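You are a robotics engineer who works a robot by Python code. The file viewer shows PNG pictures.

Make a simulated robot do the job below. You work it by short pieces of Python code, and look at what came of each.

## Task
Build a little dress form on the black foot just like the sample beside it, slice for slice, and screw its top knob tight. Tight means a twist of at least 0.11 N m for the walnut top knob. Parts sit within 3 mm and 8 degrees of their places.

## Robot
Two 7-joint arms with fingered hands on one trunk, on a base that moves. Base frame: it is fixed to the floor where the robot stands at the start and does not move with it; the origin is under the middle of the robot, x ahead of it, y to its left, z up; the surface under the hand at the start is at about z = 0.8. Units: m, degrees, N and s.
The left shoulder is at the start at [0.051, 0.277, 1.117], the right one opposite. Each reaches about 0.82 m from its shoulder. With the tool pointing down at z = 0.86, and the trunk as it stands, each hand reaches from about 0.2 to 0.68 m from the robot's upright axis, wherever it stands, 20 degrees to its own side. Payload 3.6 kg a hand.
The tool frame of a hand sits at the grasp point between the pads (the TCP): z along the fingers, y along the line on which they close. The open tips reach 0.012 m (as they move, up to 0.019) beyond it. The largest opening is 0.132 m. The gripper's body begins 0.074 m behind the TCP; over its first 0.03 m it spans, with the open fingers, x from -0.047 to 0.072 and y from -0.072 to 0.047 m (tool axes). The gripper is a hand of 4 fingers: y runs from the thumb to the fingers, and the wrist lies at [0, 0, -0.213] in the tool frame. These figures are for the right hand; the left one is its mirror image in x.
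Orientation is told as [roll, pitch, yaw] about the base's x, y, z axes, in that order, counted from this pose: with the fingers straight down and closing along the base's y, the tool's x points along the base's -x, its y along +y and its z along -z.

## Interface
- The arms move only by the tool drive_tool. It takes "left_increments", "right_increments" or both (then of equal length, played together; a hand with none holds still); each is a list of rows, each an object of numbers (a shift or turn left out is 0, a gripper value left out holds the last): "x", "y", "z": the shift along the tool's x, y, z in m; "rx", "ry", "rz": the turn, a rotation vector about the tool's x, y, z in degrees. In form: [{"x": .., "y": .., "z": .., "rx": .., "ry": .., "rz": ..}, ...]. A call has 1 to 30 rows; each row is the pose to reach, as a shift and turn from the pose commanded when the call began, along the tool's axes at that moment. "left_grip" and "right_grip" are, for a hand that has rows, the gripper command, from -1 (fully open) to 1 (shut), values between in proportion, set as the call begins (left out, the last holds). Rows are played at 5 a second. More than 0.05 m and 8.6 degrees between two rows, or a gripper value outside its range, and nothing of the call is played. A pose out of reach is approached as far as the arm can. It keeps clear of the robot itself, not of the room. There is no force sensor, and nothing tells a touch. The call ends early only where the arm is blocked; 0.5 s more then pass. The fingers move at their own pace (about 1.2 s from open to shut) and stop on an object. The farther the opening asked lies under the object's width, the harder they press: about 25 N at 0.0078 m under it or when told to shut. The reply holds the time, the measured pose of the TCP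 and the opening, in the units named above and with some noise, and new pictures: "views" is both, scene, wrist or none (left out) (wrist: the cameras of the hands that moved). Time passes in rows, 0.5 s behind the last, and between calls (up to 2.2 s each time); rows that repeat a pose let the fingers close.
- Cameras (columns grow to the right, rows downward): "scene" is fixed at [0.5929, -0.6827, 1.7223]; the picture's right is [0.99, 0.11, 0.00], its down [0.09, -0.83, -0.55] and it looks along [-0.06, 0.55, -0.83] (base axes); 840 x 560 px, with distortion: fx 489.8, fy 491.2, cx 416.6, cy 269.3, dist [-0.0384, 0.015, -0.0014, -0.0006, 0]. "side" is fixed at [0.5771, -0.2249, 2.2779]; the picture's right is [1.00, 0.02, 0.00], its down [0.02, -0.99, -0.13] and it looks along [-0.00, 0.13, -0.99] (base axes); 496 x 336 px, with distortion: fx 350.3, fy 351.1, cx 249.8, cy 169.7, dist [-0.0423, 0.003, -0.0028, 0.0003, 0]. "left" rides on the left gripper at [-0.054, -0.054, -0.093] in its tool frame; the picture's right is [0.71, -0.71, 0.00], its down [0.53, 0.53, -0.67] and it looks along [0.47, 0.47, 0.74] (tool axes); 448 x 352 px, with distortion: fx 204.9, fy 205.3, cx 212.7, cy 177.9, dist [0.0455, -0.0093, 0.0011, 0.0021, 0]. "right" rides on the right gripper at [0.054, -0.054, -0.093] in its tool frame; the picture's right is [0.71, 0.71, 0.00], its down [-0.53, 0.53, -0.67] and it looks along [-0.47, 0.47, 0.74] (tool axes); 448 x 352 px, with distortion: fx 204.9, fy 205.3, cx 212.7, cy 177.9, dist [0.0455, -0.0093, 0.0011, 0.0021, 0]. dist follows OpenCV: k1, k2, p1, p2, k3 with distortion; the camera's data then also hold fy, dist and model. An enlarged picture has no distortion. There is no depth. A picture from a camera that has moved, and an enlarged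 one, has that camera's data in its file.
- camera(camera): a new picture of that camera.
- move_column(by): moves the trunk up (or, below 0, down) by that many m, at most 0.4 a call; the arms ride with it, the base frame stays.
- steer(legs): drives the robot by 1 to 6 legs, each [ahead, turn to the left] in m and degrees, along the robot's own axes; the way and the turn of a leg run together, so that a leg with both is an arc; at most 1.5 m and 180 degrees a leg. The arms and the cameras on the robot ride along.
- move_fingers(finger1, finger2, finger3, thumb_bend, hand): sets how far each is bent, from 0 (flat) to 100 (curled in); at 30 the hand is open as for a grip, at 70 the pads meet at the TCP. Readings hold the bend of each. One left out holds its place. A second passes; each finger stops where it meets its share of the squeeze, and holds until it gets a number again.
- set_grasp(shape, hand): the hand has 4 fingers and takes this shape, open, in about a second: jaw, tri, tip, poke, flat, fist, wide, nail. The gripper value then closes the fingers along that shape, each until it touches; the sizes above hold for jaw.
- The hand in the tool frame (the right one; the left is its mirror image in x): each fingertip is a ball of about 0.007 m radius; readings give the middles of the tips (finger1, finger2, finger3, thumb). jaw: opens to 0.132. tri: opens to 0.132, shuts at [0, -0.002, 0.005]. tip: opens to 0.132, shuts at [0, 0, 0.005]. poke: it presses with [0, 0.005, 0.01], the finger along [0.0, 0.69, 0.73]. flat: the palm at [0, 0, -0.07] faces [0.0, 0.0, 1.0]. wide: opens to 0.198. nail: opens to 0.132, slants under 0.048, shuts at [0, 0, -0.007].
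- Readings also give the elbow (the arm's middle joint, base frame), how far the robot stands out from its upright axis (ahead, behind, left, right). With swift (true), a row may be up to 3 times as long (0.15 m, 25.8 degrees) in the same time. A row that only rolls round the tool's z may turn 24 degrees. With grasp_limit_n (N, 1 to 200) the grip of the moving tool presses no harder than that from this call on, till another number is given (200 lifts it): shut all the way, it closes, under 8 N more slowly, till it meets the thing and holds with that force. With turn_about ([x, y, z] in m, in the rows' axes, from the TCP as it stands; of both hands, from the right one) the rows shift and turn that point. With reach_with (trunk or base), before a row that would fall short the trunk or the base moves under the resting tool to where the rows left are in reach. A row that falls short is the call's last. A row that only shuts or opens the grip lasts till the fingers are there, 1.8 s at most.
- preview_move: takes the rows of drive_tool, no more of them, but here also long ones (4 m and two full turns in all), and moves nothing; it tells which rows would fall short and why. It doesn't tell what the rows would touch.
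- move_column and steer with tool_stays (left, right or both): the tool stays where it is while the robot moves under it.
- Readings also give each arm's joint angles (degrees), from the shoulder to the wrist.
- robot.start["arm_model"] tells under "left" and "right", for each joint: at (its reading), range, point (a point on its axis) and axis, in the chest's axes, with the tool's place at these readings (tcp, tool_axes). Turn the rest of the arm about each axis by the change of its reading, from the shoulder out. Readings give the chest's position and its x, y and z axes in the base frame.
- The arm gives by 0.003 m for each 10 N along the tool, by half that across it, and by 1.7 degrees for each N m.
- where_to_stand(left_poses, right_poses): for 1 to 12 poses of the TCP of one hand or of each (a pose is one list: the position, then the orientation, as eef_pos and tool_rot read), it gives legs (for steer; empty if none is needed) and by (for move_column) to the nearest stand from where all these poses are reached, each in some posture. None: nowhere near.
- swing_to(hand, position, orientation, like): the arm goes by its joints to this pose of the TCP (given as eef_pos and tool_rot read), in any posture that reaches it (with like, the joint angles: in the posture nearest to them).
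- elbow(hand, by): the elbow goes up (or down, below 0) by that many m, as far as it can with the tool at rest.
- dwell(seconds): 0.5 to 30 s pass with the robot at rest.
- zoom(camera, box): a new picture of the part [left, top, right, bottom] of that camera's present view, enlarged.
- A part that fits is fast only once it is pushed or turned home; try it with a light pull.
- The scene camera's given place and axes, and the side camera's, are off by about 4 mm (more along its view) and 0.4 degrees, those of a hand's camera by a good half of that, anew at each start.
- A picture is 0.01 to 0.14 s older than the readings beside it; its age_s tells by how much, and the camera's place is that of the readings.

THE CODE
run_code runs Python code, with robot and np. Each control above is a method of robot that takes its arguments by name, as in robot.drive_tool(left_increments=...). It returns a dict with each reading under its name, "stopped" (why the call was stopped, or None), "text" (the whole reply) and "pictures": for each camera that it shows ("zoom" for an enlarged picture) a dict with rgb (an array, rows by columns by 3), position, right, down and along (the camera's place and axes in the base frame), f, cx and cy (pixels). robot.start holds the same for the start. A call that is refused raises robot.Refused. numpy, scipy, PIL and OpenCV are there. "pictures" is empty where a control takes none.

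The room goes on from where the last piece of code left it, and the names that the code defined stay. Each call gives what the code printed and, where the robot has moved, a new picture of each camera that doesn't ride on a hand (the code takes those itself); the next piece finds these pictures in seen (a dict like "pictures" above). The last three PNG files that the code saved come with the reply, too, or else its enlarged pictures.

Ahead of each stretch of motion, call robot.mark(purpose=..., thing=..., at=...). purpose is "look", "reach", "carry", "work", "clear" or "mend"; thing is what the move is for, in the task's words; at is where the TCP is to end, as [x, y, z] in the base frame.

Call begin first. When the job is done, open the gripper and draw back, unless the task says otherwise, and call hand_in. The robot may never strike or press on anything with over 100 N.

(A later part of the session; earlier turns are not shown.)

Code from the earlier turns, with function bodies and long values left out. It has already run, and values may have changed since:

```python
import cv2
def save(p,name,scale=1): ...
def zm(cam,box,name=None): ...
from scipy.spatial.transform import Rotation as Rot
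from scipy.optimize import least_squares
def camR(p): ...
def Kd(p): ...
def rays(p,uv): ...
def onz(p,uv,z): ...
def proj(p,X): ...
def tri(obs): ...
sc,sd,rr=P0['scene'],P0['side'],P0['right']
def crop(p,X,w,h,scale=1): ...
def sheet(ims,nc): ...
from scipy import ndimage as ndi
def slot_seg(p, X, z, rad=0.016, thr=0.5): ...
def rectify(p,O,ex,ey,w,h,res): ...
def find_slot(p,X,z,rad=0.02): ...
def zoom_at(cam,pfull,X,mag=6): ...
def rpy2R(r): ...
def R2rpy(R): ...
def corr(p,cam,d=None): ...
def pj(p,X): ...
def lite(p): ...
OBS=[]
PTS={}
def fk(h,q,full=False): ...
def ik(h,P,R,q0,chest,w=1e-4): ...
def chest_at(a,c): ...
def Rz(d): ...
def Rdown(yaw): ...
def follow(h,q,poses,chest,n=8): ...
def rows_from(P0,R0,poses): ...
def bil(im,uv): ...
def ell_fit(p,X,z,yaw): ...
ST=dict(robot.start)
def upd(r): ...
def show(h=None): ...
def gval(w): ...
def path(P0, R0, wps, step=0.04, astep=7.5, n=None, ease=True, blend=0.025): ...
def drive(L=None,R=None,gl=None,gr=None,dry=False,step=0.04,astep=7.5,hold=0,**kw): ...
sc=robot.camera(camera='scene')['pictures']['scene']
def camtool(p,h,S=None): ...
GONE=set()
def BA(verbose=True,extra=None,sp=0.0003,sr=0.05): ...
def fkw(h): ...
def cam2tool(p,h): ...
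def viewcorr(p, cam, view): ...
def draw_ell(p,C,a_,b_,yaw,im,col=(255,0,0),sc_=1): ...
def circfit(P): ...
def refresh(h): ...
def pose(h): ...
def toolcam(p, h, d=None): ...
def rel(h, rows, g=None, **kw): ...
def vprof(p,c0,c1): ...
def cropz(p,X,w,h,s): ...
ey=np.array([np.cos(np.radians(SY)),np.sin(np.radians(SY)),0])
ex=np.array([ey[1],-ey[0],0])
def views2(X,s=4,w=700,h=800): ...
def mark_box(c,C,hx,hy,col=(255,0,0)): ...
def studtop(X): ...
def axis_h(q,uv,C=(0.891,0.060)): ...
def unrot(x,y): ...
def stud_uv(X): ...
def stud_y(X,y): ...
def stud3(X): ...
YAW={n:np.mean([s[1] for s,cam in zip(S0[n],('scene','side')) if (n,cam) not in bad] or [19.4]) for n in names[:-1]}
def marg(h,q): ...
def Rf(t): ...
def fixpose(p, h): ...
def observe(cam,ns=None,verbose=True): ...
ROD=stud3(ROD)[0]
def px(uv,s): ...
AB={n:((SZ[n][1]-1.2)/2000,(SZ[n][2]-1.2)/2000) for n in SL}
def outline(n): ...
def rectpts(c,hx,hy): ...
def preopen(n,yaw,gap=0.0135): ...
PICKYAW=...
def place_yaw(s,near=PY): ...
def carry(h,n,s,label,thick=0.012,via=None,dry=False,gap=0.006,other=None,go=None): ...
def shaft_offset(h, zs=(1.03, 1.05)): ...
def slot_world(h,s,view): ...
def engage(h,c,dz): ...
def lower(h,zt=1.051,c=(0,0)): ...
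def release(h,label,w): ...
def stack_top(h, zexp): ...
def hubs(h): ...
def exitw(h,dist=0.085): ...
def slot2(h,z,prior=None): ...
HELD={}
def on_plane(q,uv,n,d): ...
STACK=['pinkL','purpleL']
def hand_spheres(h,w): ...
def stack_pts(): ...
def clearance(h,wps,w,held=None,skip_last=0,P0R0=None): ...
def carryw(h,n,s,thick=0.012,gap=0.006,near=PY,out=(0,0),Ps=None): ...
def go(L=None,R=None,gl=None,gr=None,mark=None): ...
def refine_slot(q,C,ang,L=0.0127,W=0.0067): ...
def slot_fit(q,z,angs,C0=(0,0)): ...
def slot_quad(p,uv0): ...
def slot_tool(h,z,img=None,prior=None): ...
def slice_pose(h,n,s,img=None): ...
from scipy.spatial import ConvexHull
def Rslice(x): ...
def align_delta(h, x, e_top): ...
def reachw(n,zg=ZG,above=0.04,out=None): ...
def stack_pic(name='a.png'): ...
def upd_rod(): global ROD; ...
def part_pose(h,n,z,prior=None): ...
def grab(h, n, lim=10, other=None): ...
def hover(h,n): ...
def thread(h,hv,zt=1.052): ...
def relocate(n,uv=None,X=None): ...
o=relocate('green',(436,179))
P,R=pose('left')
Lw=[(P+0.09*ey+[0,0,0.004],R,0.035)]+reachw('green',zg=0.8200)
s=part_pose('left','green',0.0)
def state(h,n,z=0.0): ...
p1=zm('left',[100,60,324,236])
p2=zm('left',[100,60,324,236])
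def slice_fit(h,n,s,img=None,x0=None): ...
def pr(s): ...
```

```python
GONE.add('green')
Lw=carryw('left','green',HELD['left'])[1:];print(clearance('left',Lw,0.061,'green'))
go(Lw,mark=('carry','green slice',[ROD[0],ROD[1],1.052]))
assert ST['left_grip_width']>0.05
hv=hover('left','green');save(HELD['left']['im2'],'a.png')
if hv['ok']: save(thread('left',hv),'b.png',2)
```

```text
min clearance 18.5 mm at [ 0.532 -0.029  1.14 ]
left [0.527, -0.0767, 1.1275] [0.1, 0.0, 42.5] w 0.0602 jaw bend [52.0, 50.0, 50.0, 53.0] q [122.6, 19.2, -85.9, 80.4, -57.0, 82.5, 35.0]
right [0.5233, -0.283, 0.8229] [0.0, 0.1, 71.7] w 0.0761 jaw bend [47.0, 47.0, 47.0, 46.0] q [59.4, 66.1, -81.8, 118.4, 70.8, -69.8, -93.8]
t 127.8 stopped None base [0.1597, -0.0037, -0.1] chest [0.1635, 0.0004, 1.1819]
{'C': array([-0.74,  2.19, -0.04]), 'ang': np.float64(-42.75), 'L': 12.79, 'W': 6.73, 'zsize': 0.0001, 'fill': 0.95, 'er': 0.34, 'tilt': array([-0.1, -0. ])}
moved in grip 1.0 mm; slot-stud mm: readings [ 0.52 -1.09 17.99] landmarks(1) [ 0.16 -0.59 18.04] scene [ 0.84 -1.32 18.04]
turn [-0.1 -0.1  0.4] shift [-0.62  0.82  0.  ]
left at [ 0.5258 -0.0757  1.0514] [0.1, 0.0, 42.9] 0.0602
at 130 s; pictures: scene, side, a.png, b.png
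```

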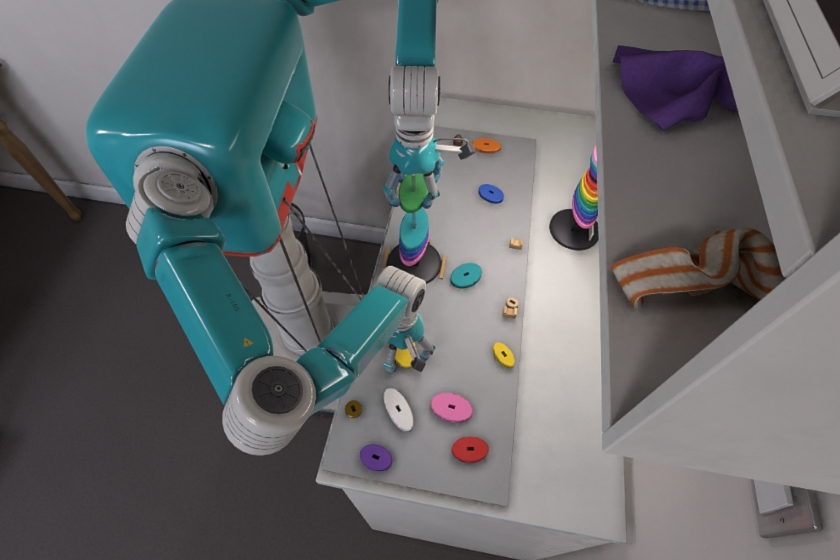

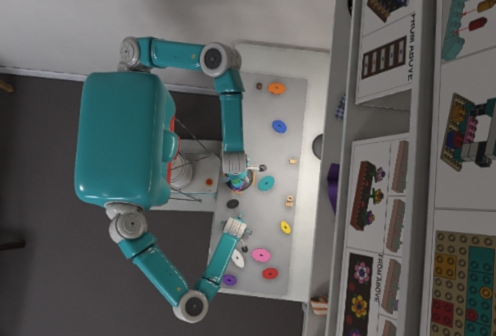

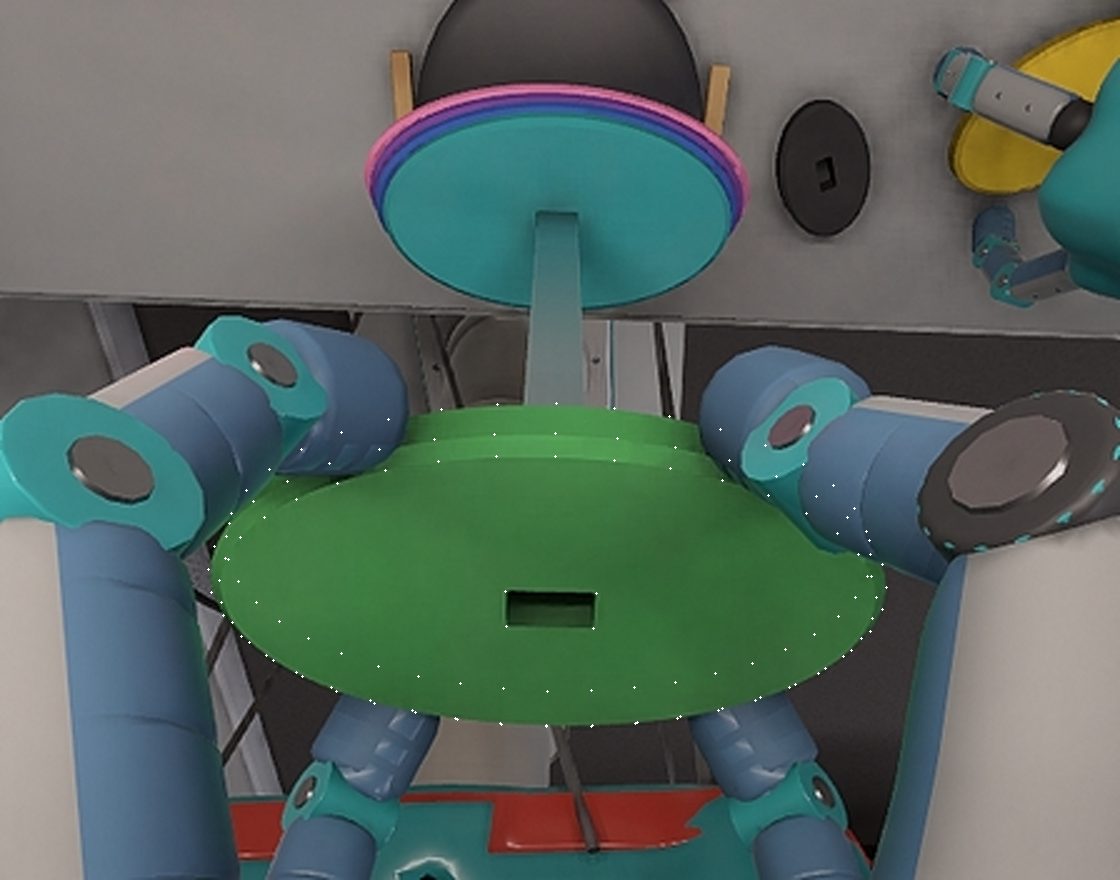

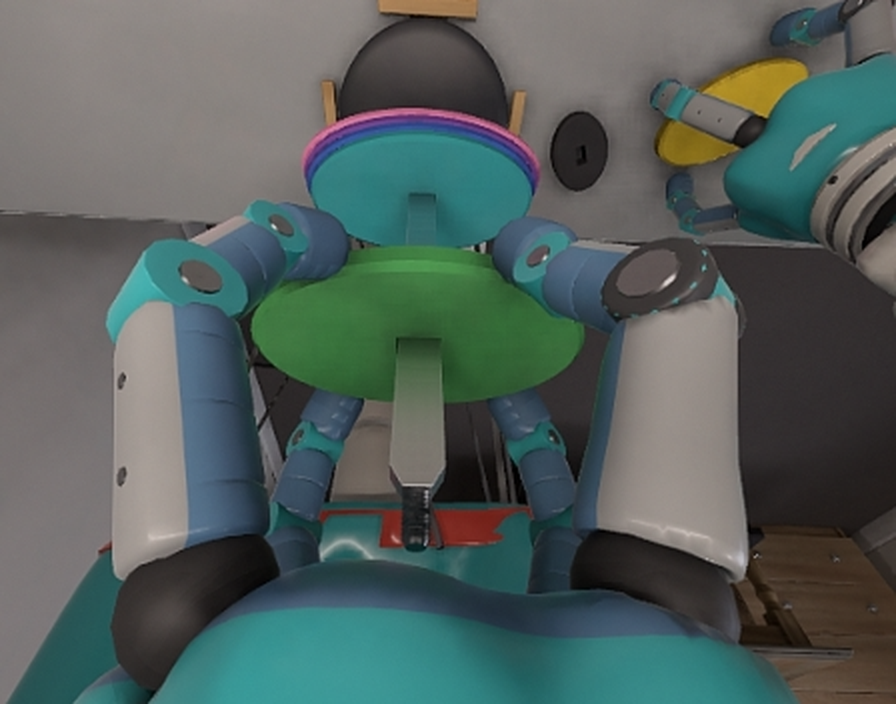

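```python
def rel2(spec,**kw):
    # spec: {hand:(rows,grip)}; rows are padded by holding the last
    N=max(len(v[0]) for v in spec.values());a={}
    for h,(rows,g) in spec.items():
        P,R=pose(h);rs=[]
        for w in rows+[rows[-1]]*(N-len(rows)):
            d=R.T@np.array(w[0],float);rv=R.T@np.array(w[1],float) if len(w)>1 else np.zeros(3)
            rs.append(dict(x=float(d[0]),y=float(d[1]),z=float(d[2]),rx=float(rv[0]),ry=float(rv[1]),rz=float(rv[2])))
        a[h+'_increments']=rs
        if g is not None:a[h+'_grip']=g
    r=upd(robot.drive_tool(**a,**kw))
    if r['stopped']:print('STOPPED',r['stopped'])
def seat_dz(h,n):
    s=part_pose(h,n,pose(h)[0][2]-PTS[n][2]);print('before closing',n,(s['C']*1000).round(2),s['ang'],s['L'],s['W'])
    assert np.linalg.norm(s['C'][:2])<0.004
    return -float(np.clip(s['C'][2]-0.0002,0,0.002))
def held(h,n,z=0.0005):
    s=part_pose(h,n,z);print(n,'t',ST['time_s'],'z',pose(h)[0][2].round(4),'w',ST[h+'_grip_width'],'r',[round(float(np.hypot(*t[:2])),4) for t in ST[h+'_fingertips']]);pr(s);HELD[h]=s;GONE.add(n)
    assert abs(s['L']-12.7)<0.5 and abs(s['W']-6.7)<0.35
    return s
dz=seat_dz('right','yellowL')
robot.mark(purpose='clear',thing='green slice',at=list(map(float,pose('left')[0])))
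rel2({'left':([([0,0,0],)],gval(0.074)),'right':([([0,0,dz],)]*6,1)},grasp_limit_n=7);STACK.append('green')
s0=held('right','yellowL')
P,R=pose('right')
Lw=exitw('left')+[(np.array([0.62,0.2,0.95]),Rdown(-15))]+reachw('orange');print(clearance('left',Lw,0.074))
go(Lw,[(P+[0,0,0.016],R)],mark=('reach','orange slice',Lw[-1][0]))
s1=held('right','yellowL');save(s1['im2'],'b.png');upd_rod();stack_pic('a.png')
```

```text
before closing yellowL [ 1.1  -1.95  0.15] -44.41 12.74 6.71
yellowL t 132.5 z 0.822 w 0.0596 r [0.0377, 0.0353, 0.0386, 0.0347]
{'C': array([ 1.32, -1.62, -0.18]), 'ang': np.float64(-39.99), 'L': 12.55, 'W': 6.66, 'zsize': 0.0014, 'fill': 0.94, 'er': 0.27, 'tilt': array([0.4, 0.5])}
min clearance 15.1 mm at [ 0.527 -0.067  1.053]
left [0.6774, 0.3137, 0.823] [0.0, 0.0, -48.7] w 0.074 jaw bend [48.0, 47.0, 47.0, 48.0] q [76.4, 53.3, -97.7, 78.3, -84.7, 60.1, -99.7]
right [0.5225, -0.2822, 0.837] [0.1, -0.1, 71.7] w 0.0594 jaw bend [51.0, 53.0, 52.0, 53.0] q [60.4, 67.2, -81.0, 119.9, 72.2, -70.8, -93.7]
t 136.7 stopped None base [0.1597, -0.0037, -0.1] chest [0.164, -0.0001, 1.1831]
yellowL t 136.7 z 0.8372 w 0.0594 r [0.0377, 0.0353, 0.0367, 0.0347]
{'C': array([ 1.15, -1.47,  0.22]), 'ang': np.float64(-40.19), 'L': 12.6, 'W': 6.67, 'zsize': 0.0011, 'fill': 0.94, 'er': 0.54, 'tilt': array([ 0.5, -0.2])}
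rod top [ 0.5251 -0.0739  1.1086] 0.99 0.96 used
at 137 s; pictures: scene, side, b.png, a.png
```

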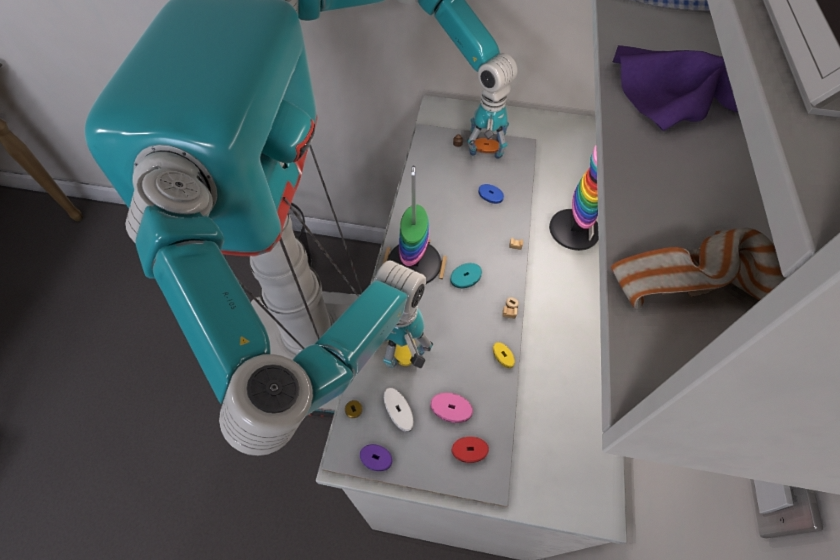

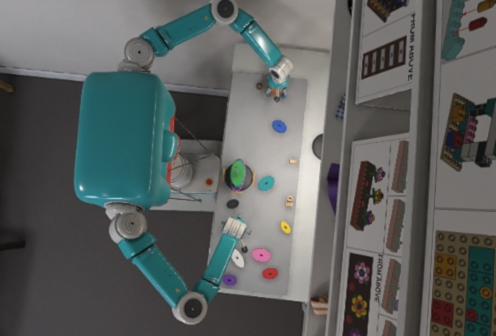

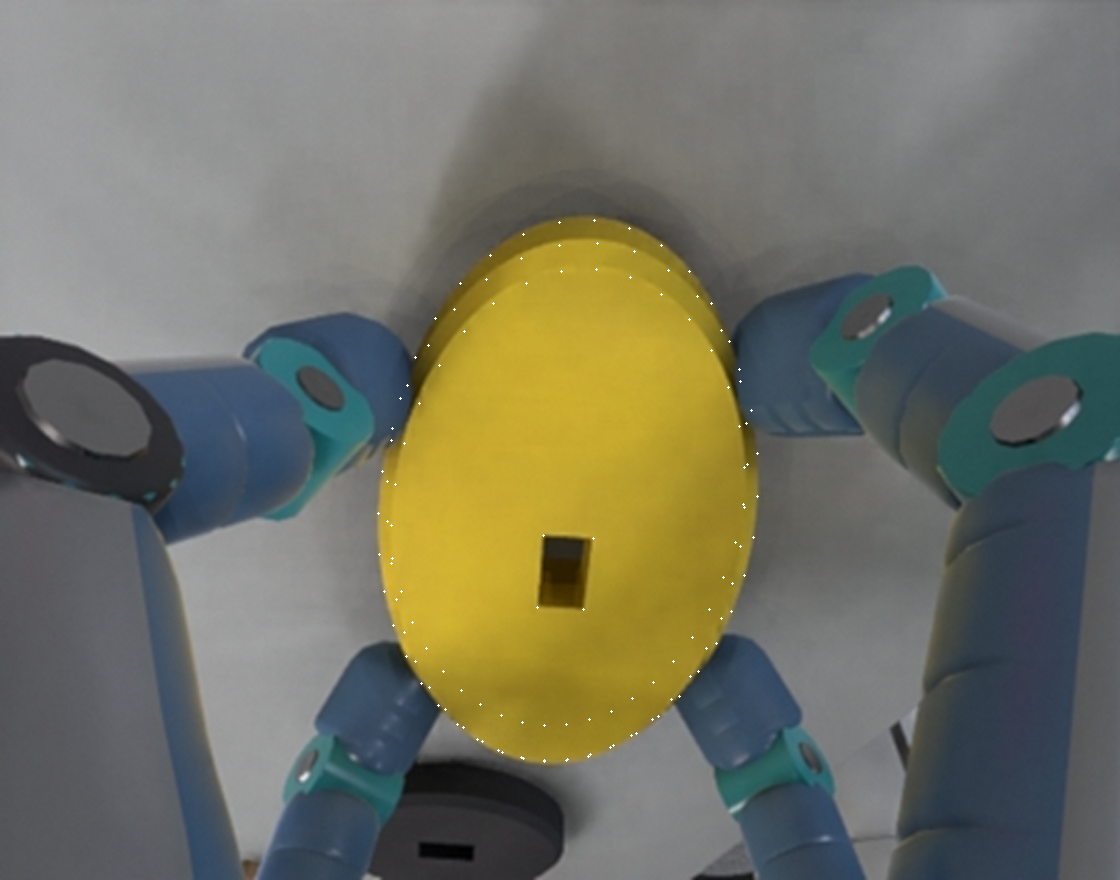

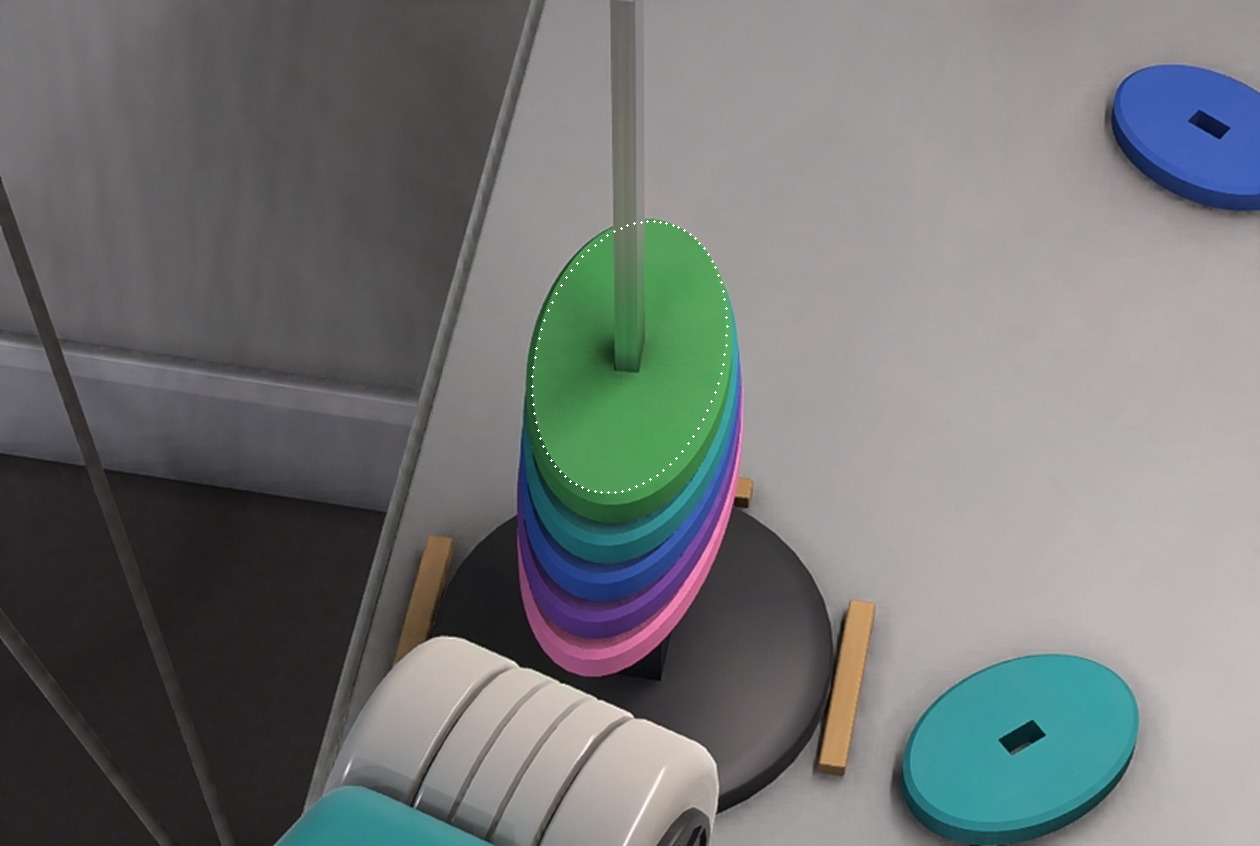

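```python
def carry_r(n,short=0.009,**kw):
    w=carryw('right',n,HELD['right'],**kw)[1:]
    w[-1]=(w[-1][0]-short*ey,)+tuple(w[-1][1:]);w[-2]=(w[-2][0]-0.5*short*ey,)+tuple(w[-2][1:]);return w
def see_through(h,name='a.png'):
    s=HELD[h];P,R=pose(h);St=R.T@(ROD-P);pf=toolcam(robot.camera(camera=h)['pictures'][h],h)
    q=toolcam(zoom_at(h,pf,St,6),h);e1=R.T@ex;e2=R.T@ey
    im=rectify(q,St,e1,-e2,701,701,0.00002);im=np.clip((im/255.)**0.6*255,0,255).astype(np.uint8)
    for k in range(-6,7):
        cv2.line(im,(350+50*k,0),(350+50*k,25),(255,255,0),1);cv2.putText(im,str(k),(343+50*k,42),0,0.5,(255,255,0),1)
        cv2.line(im,(0,350-50*k),(25,350-50*k),(255,255,0),1);cv2.putText(im,str(k),(28,355-50*k),0,0.5,(255,255,0),1)
    for rad in (95,142):
        for a in np.arange(0,6.28,0.15): cv2.circle(im,(int(350+rad*np.cos(a)),int(350+rad*np.sin(a))),1,(255,0,0),-1)
    save(im,name)
Rw=carry_r('yellowL');print(clearance('right',Rw,0.06,'yellowL'))
go(R=Rw,mark=('carry','large yellow slice',[ROD[0],ROD[1],1.052]))
assert ST['right_grip_width']>0.05
hv=hover('right','yellowL');save(HELD['right']['im2'],'b.png');see_through('right')
```

```text
min clearance 17.1 mm at [ 0.524 -0.081  1.127]
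left [0.6775, 0.3134, 0.8233] [0.0, -0.1, -48.6] w 0.0739 jaw bend [48.0, 48.0, 48.0, 48.0] q [77.1, 53.4, -98.4, 78.6, -84.2, 59.9, -99.6]
right [0.5247, -0.0809, 1.1258] [0.0, 0.2, 45.7] w 0.0591 jaw bend [51.0, 53.0, 52.0, 53.0] q [101.5, 43.6, -66.4, 108.0, 109.8, -96.2, -47.8]
t 139.7 stopped None base [0.1597, -0.0037, -0.1] chest [0.1631, 0.0005, 1.1818]
{'C': array([ 1.02, -1.54,  0.26]), 'ang': np.float64(-40.63), 'L': 12.54, 'W': 6.64, 'zsize': 0.0013, 'fill': 0.93, 'er': 0.57, 'tilt': array([ 0.6, -1.4])}
moved in grip 0.2 mm; slot-stud mm: readings [-0.02 -8.84 17.63] landmarks(2) [ 0.07 -8.18 17.43] scene None
turn [-0.4  1.2 -0.7] shift [-0.04  8.19  0.  ]
at 140 s; pictures: scene, side, b.png, a.png
```

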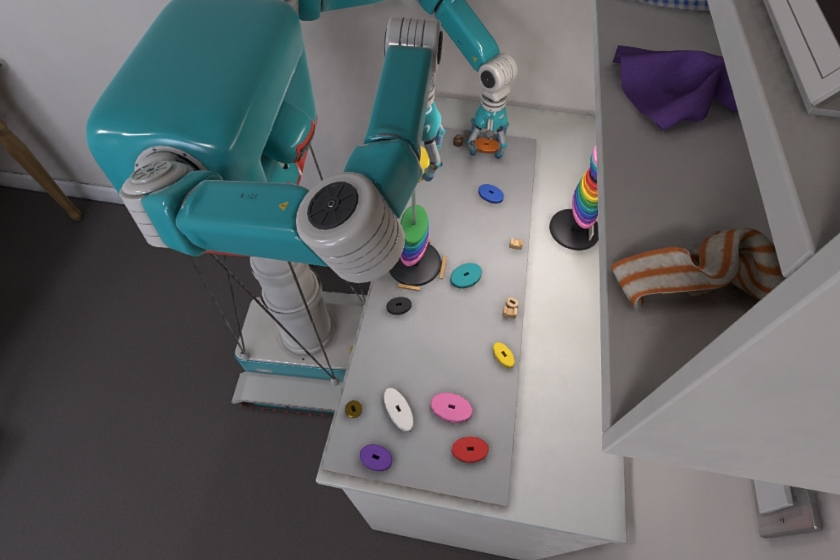

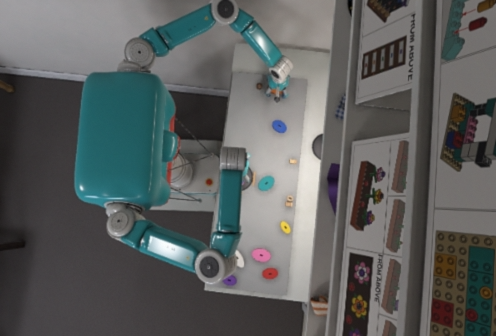

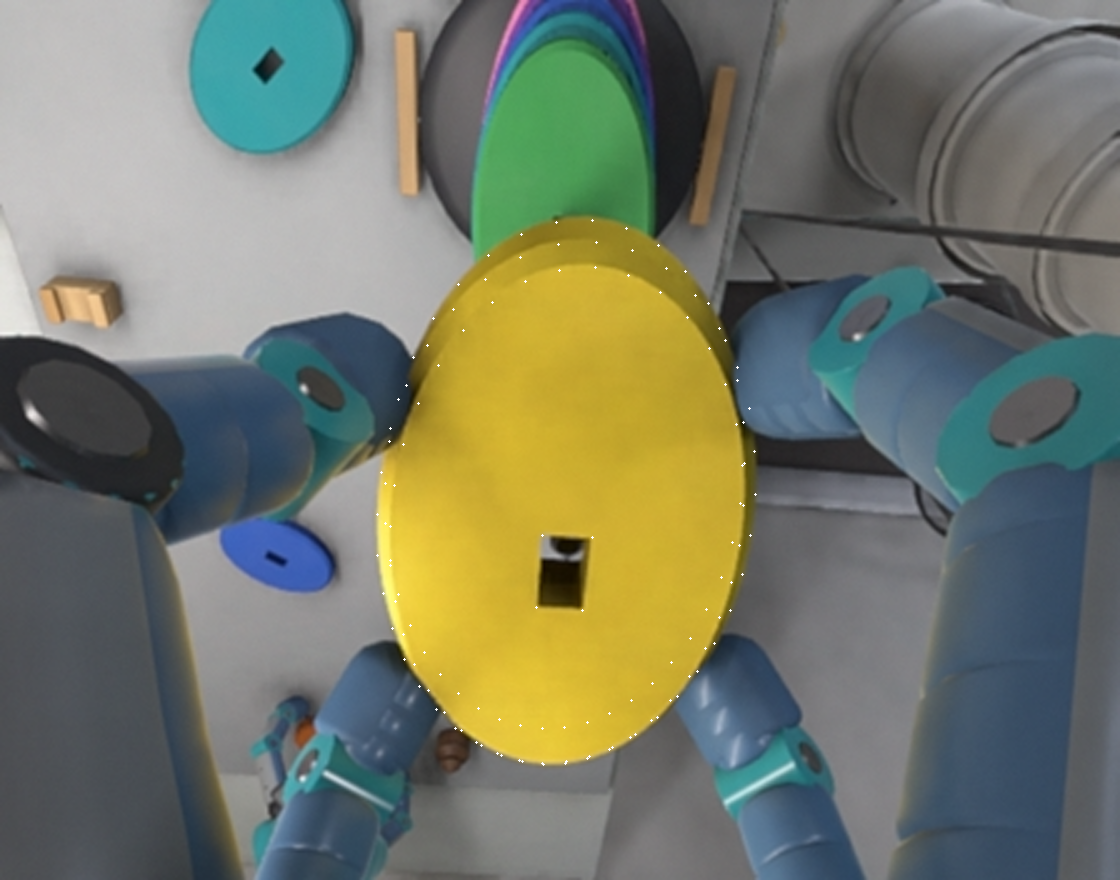

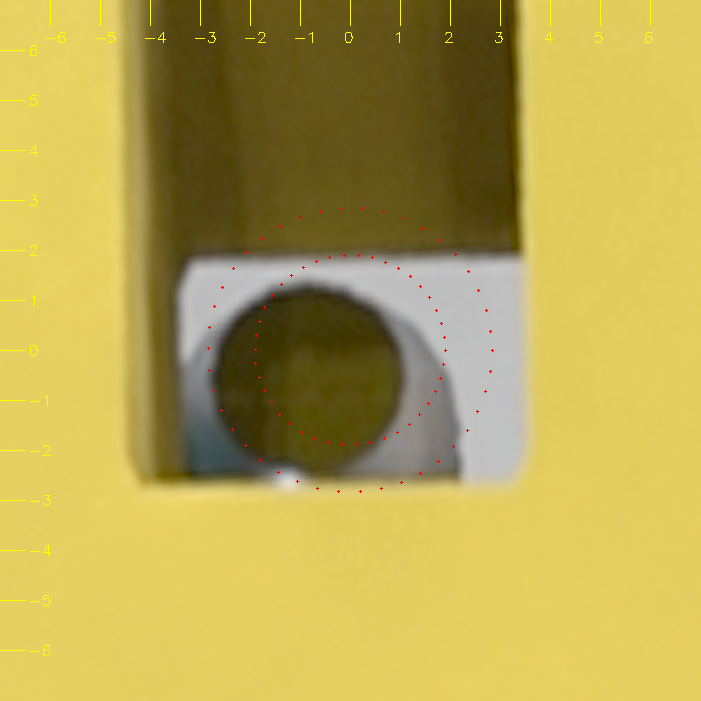

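```python
def see_through(h,name='a.png'):
    s=HELD[h];P,R=pose(h);St=R.T@(ROD-P);pf=toolcam(robot.camera(camera=h)['pictures'][h],h)
    q=toolcam(zoom_at(h,pf,St,6),h);e1=R.T@ex;e2=R.T@ey
    raw=rectify(q,St,e1,-e2,701,701,0.00002);f=np.log(ndi.gaussian_filter(raw.astype(float),(2,2,0))+20)
    ang=np.linspace(0,2*np.pi,48,endpoint=False);cs,sn=np.cos(ang),np.sin(ang)
    cx,cy=np.meshgrid(np.arange(-125,126,3),np.arange(-150,151,3));cx=cx.ravel()[:,None]+350;cy=cy.ravel()[:,None]+350
    g=lambda r:f[np.rint(cy+r*sn).astype(int),np.rint(cx+r*cs).astype(int)]
    S=np.minimum(np.linalg.norm(g(101)-g(88),axis=2),0.35).mean(1)-0.7*np.minimum(np.linalg.norm(g(85)-g(72),axis=2),0.35).mean(1);i=np.argmax(S)
    off=((cx[i,0]-350)*ex-(cy[i,0]-350)*ey)*0.00002
    im=np.clip((raw/255.)**0.6*255,0,255).astype(np.uint8)
    for k in range(-6,7):
        cv2.line(im,(350+50*k,0),(350+50*k,25),(255,255,0),1);cv2.putText(im,str(k),(343+50*k,42),0,0.5,(255,255,0),1)
        cv2.line(im,(0,350-50*k),(25,350-50*k),(255,255,0),1);cv2.putText(im,str(k),(28,355-50*k),0,0.5,(255,255,0),1)
    for a in np.arange(0,6.28,0.15): cv2.circle(im,(int(cx[i,0]+95*np.cos(a)),int(cy[i,0]+95*np.sin(a))),2,(255,0,0),-1)
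    save(im,name);print('stud vs readings (ex,ey) mm %.2f %.2f score %.2f'%(off@ex*1000,off@ey*1000,S[i]))
    e=P+R@s['C']-ROD-off;rv,c=align_delta(h,s['x'],e)
    if np.linalg.norm(rv[:2])<2: rv[:2]=0
    print('turn',rv.round(1),'shift',(c*1000).round(2));return dict(c=c,rv=rv,off=off,score=S[i])
def thread_rows(h,hv,zt=1.052):
    c=hv['c'];rv=hv['rv'];dz=zt-pose(h)[0][2]
    zs=[-0.001,-0.005,-0.010,-0.017,-0.025,-0.035,-0.050,-0.067];zs=[z for z in zs if z>dz+0.004]+[dz]
    return ([(0.7*c,rv)] if np.linalg.norm(c)>0.003 else [])+[(c+[0,0,z],rv) for z in zs]
def thread(h,hv,zt=1.052,close=None):
    spec={h:(thread_rows(h,hv,zt),None)}
    if close: spec[close[0]]=([([0,0,seat_dz(*close)],)],1)
    rel2(spec,grasp_limit_n=7);print(h,'at',pose(h)[0],ST[h+'_tool_rot'],ST[h+'_grip_width'])
    return robot.camera(camera=h)['pictures'][h]
hv=see_through('right')
assert abs(hv['off']@ex+0.0008)<0.0003
save(thread('right',hv,close=('left','orange')),'b.png',2)
s0=held('left','orange');save(s0['im2'],'c.png')
```

```text
stud vs readings (ex,ey) mm -0.88 -0.60 score 0.24
turn [ 0.   0.  -0.7] shift [-0.87  8.32  0.  ]
before closing orange [0.99 0.25 1.83] -45.31 12.77 6.8
right at [ 0.5244 -0.0728  1.0505] [0.2, 0.1, 44.8] 0.0591
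orange t 142.0 z 0.8207 w 0.0531 r [0.032, 0.0348, 0.0352, 0.0319]
{'C': array([0.87, 1.15, 0.69]), 'ang': np.float64(-44.18), 'L': 12.71, 'W': 6.74, 'zsize': 0.0003, 'fill': 0.95, 'er': 0.34, 'tilt': array([ 1.2, -0.5])}
at 142 s; pictures: scene, side, a.png, b.png, c.png
```

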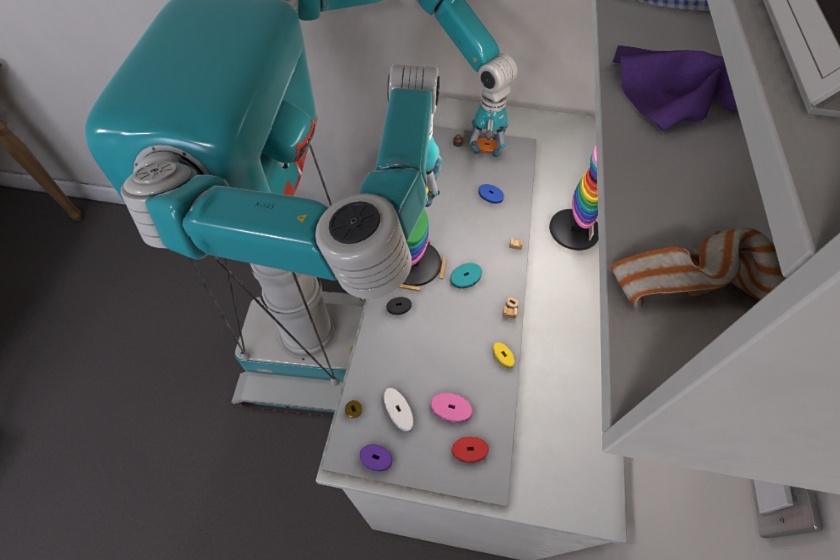

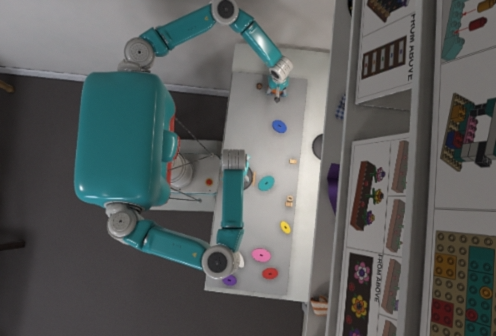

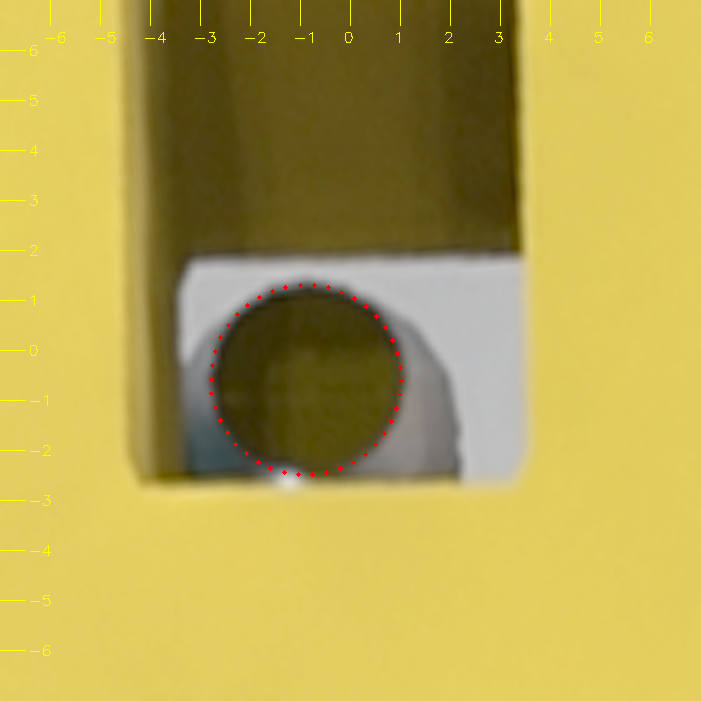

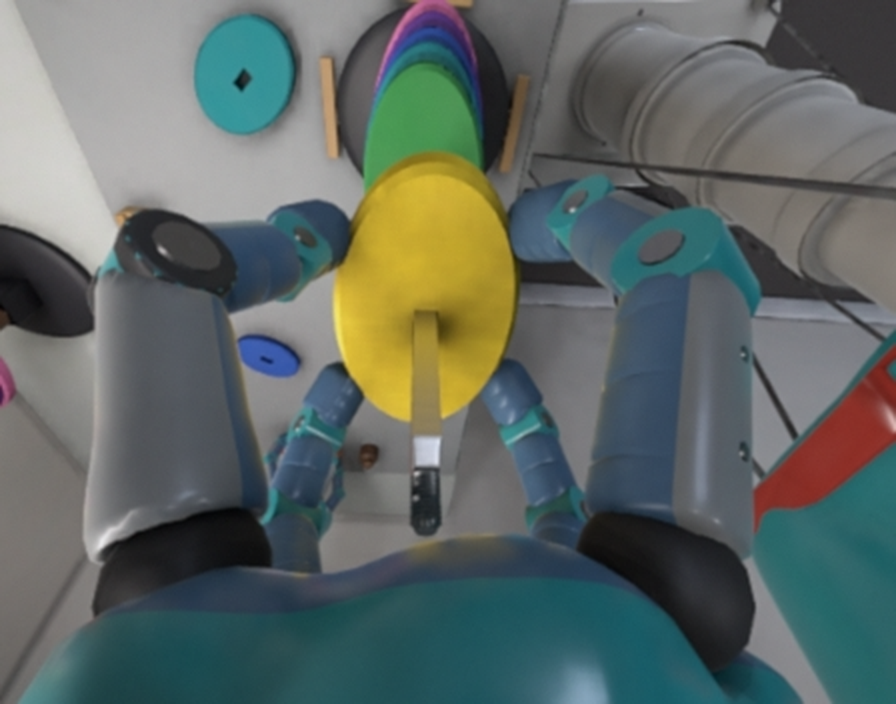

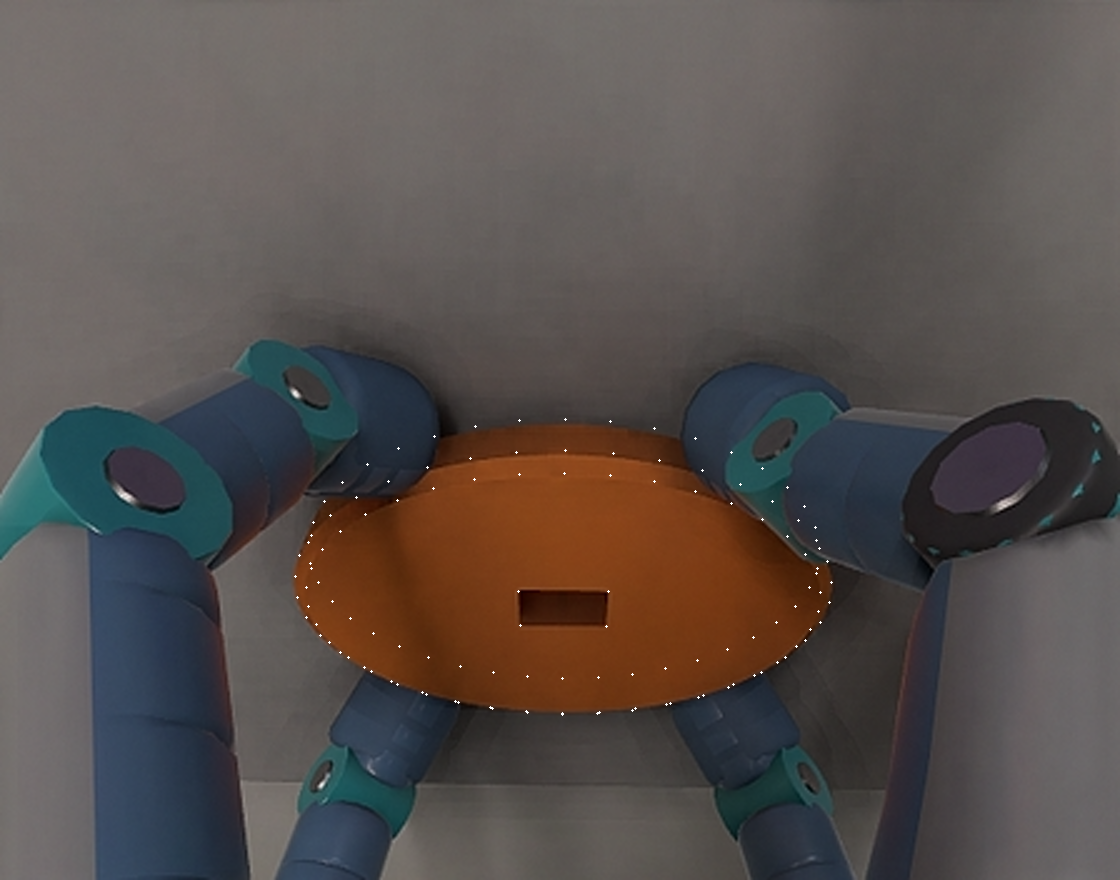

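```python
import inspect
show('left'); show('right'); print(STACK, GONE)
```

```text
left [0.678, 0.3159, 0.8206] [0.1, -0.2, -48.6] w 0.0531 jaw bend [55.0, 53.0, 53.0, 55.0] q [76.8, 53.1, -98.4, 78.2, -84.4, 59.6, -99.5]
t 142.0 stopped None base [0.1597, -0.0037, -0.1] chest [0.1625, 0.0004, 1.1837]
right [0.5246, -0.0738, 1.0504] [0.2, 0.1, 44.8] w 0.0591 jaw bend [51.0, 53.0, 52.0, 53.0] q [95.3, 40.9, -72.2, 111.8, 101.2, -89.4, -44.2]
t 142.0 stopped None base [0.1597, -0.0037, -0.1] chest [0.1625, 0.0004, 1.1837]
['pinkL', 'purpleL', 'blueL', 'tealL', 'green'] {'orange', 'pinkL', 'blueL', 'yellowL', 'spacer', 'tealL', 'purpleL', 'green'}
at 142 s; pictures: none, as the robot has not moved
```

```python
robot.mark(purpose='clear',thing='large yellow slice',at=list(map(float,pose('right')[0])))
rel2({'right':([([0,0,0],)]*2,gval(0.074)),'left':([([0,0,0.007],),([0,0,0.015],)],None)})
STACK.append('yellowL');show()
s=held('left','orange');save(s['im'],'b.png')
stack_pic('a.png')
```

```text
left [0.6777, 0.3155, 0.836] [0.0, -0.2, -48.5] w 0.053 jaw bend [55.0, 53.0, 53.0, 55.0] q [78.0, 54.5, -98.0, 79.8, -83.9, 60.9, -99.3]
right [0.525, -0.0739, 1.0507] [0.2, 0.1, 44.7] w 0.0666 jaw bend [48.0, 50.0, 49.0, 50.0] q [95.3, 41.0, -72.2, 111.8, 101.3, -89.4, -44.2]
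t 142.8 stopped None base [0.1597, -0.0037, -0.1] chest [0.1627, 0.0007, 1.1837]
orange t 142.8 z 0.836 w 0.053 r [0.032, 0.0348, 0.0352, 0.0319]
{'C': array([1.07, 1.34, 1.01]), 'ang': np.float64(-43.82), 'L': 12.72, 'W': 6.74, 'zsize': 0.0002, 'fill': 0.95, 'er': 0.39, 'tilt': array([ 1.3, -1. ])}
at 143 s; pictures: scene, side, b.png, a.png
```

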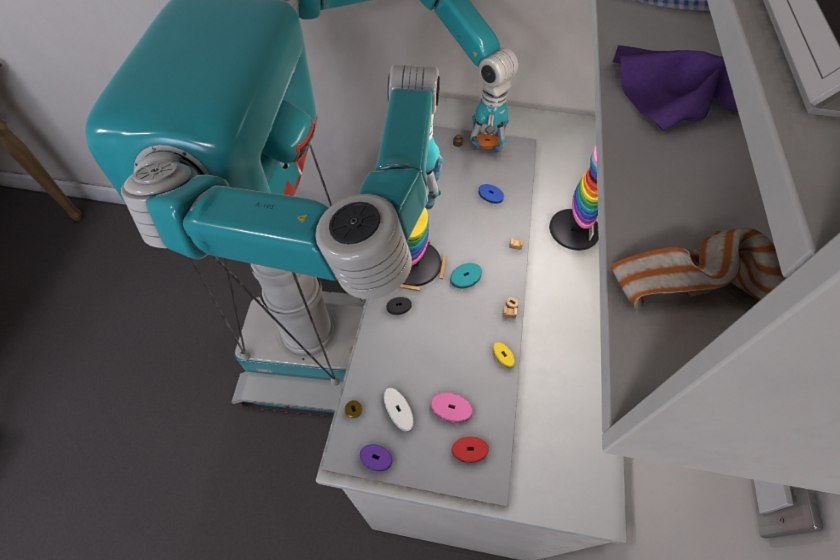

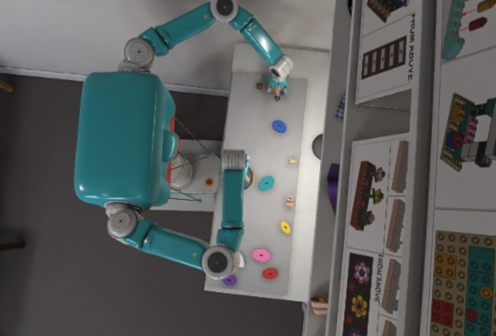

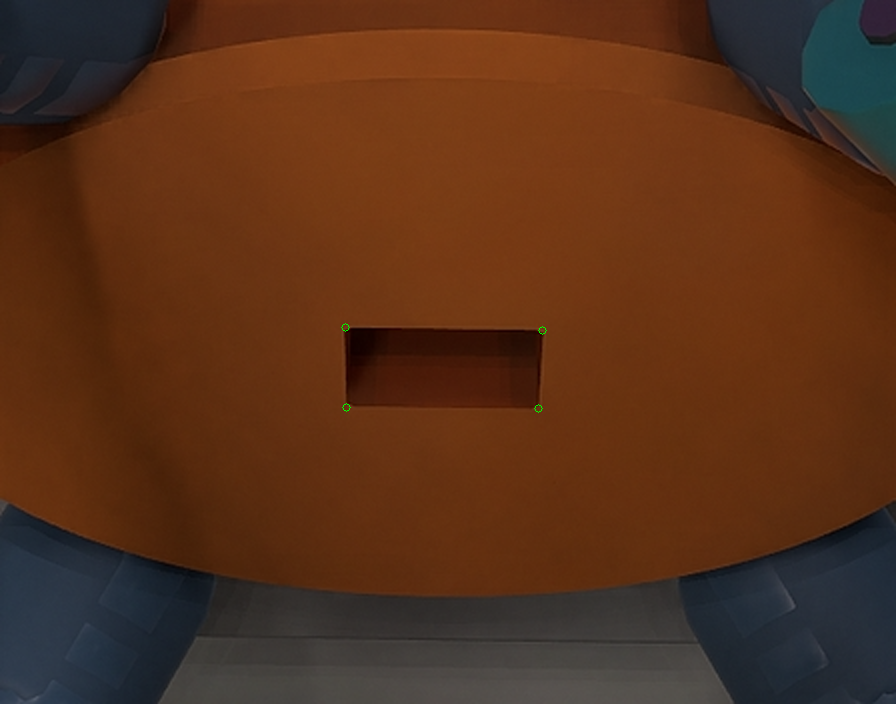

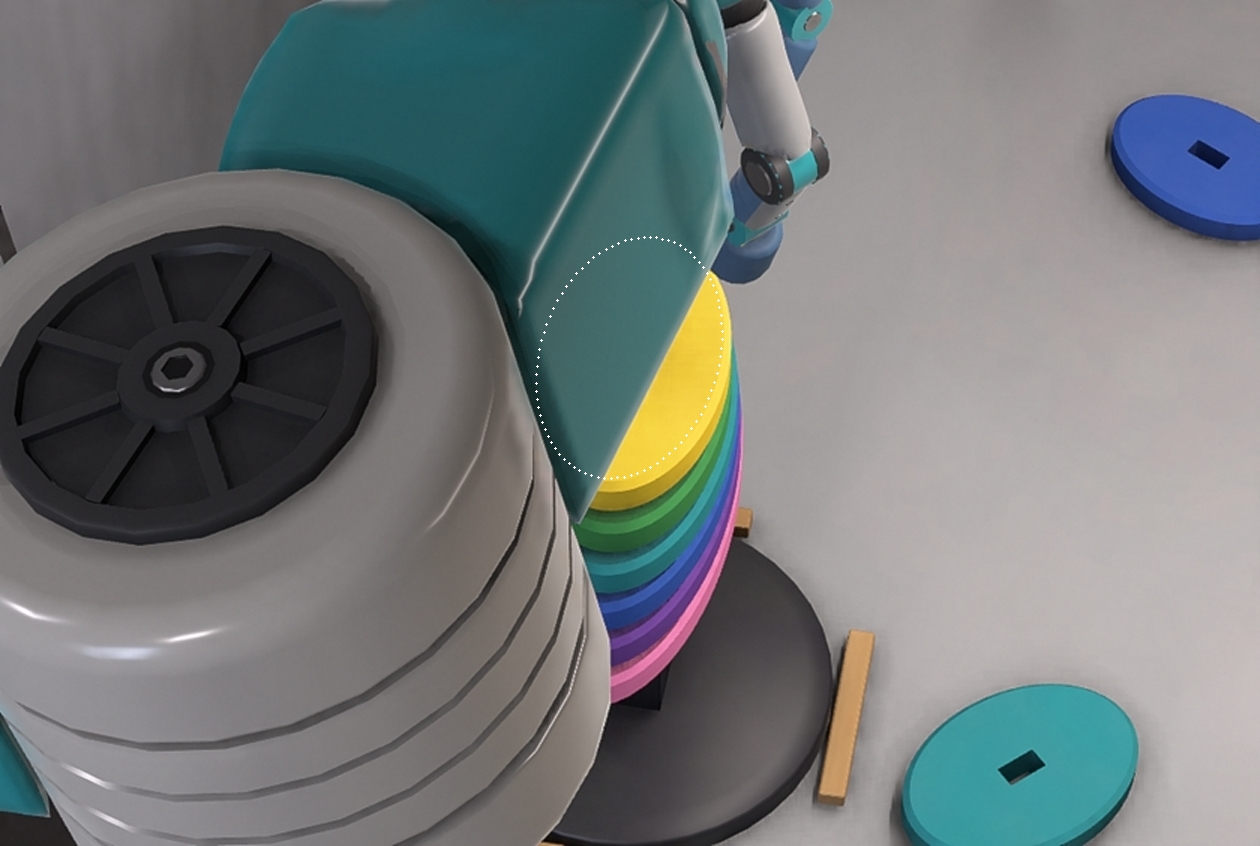

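```python
Lw=carryw('left','orange',HELD['left'])[1:];Rw=exitw('right')+reachw('red')
print(preopen('red',PICKYAW['red']),AB)
drive(Lw,Rw,dry=True)
```

```text
(np.float64(0.065), (np.float64(0.020445632237995254), 'pinkS')) {'pinkL': (0.06573349609375001, 0.02939930114746094), 'purpleL': (0.06149749145507813, 0.029392041015625002), 'blueL': (0.057080230712890624, 0.02795718994140625), 'tealL': (0.05338060302734375, 0.027677951049804687), 'green': (0.04860289611816406, 0.026933807373046875), 'yellowL': (0.04318262023925781, 0.02578174743652344), 'orange': (0.03878329467773438, 0.0248077880859375), 'red': (0.03248611755371094, 0.021963774108886717), 'black': (0.027, 0.0185), 'purpleS': (0.029346435546875, 0.021047056579589843), 'blueS': (0.03348456726074219, 0.024042652893066407), 'tealS': (0.03735502624511719, 0.026202700805664062), 'pinkS': (0.039676336669921874, 0.025997698974609375), 'white': (0.043075946044921876, 0.018574647521972656), 'yellowS': (0.02861236267089844, 0.01585001678466797), 'beech': (0.013, 0.013), 'brass': (0.016, 0.016)}
18 rows: ['every row is in reach']
at 143 s; pictures: scene, side
```

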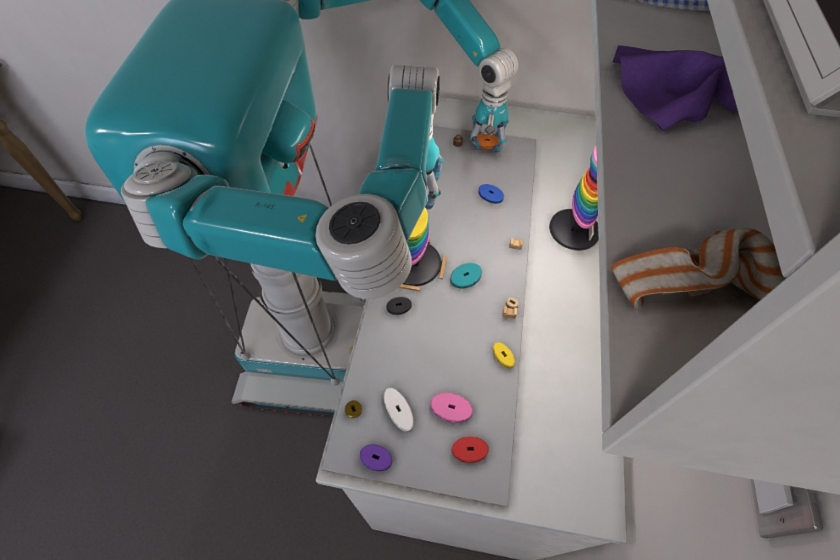

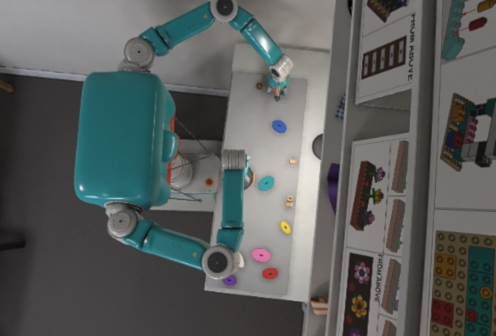

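```python
print(clearance('right',Rw,0.065)); print(clearance('left',Lw,0.053,held='orange',skip_last=3))
go(L=Lw,R=Rw,gr=gval(0.065),mark=('carry','orange slice',Lw[-1][0]))
hv=hover('left','orange');print(hv)
save(HELD['left']['im2'],'a.png')
s=part_pose('right','red',pose('right')[0][2]-PTS['red'][2]);pr(s);save(s['im2'],'b.png')
```

```text
min clearance 14.2 mm at [ 0.524 -0.081  1.052]
min clearance 18.1 mm at [ 0.531 -0.064  1.135]
left [0.5263, -0.0758, 1.1261] [0.0, -0.2, 42.1] w 0.0533 jaw bend [55.0, 53.0, 53.0, 55.0] q [124.8, 19.4, -88.7, 80.8, -54.6, 80.5, 33.6]
right [0.6654, -0.4668, 0.8231] [0.2, -0.1, -37.3] w 0.0643 jaw bend [50.0, 51.0, 51.0, 50.0] q [62.5, 65.8, -81.3, 70.6, 93.6, -65.6, -35.8]
t 147.0 stopped None base [0.1597, -0.0037, -0.1] chest [0.1642, -0.0001, 1.1809]
{'C': array([ 0.07,  0.64, -0.32]), 'ang': np.float64(-43.96), 'L': 12.83, 'W': 6.8, 'zsize': -0.0, 'fill': 0.95, 'er': 0.3, 'tilt': array([ 1.1, -1.1])}
moved in grip 1.8 mm; slot-stud mm: readings [ 1.23 -1.79 17.76] landmarks(3) [ 0.97 -1.55 17.55] scene [ 1.22 -2.13 17.55]
turn [-0.1  1.7 -0.4] shift [-1.16  1.72  0.  ]
{'rv': array([-0.0796,  1.7386, -0.4364]), 'c': array([-0.0012,  0.0017,  0.    ]), 'ok': np.True_, 'gap': np.float64(0.01754915806010615)}
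{'C': array([ 0.5 , -0.85,  2.49]), 'ang': np.float64(-44.79), 'L': 12.65, 'W': 6.7, 'zsize': 0.0032, 'fill': 0.97, 'er': 0.28, 'tilt': array([0.8, 0.2])}
at 147 s; pictures: scene, side, a.png, b.png
```

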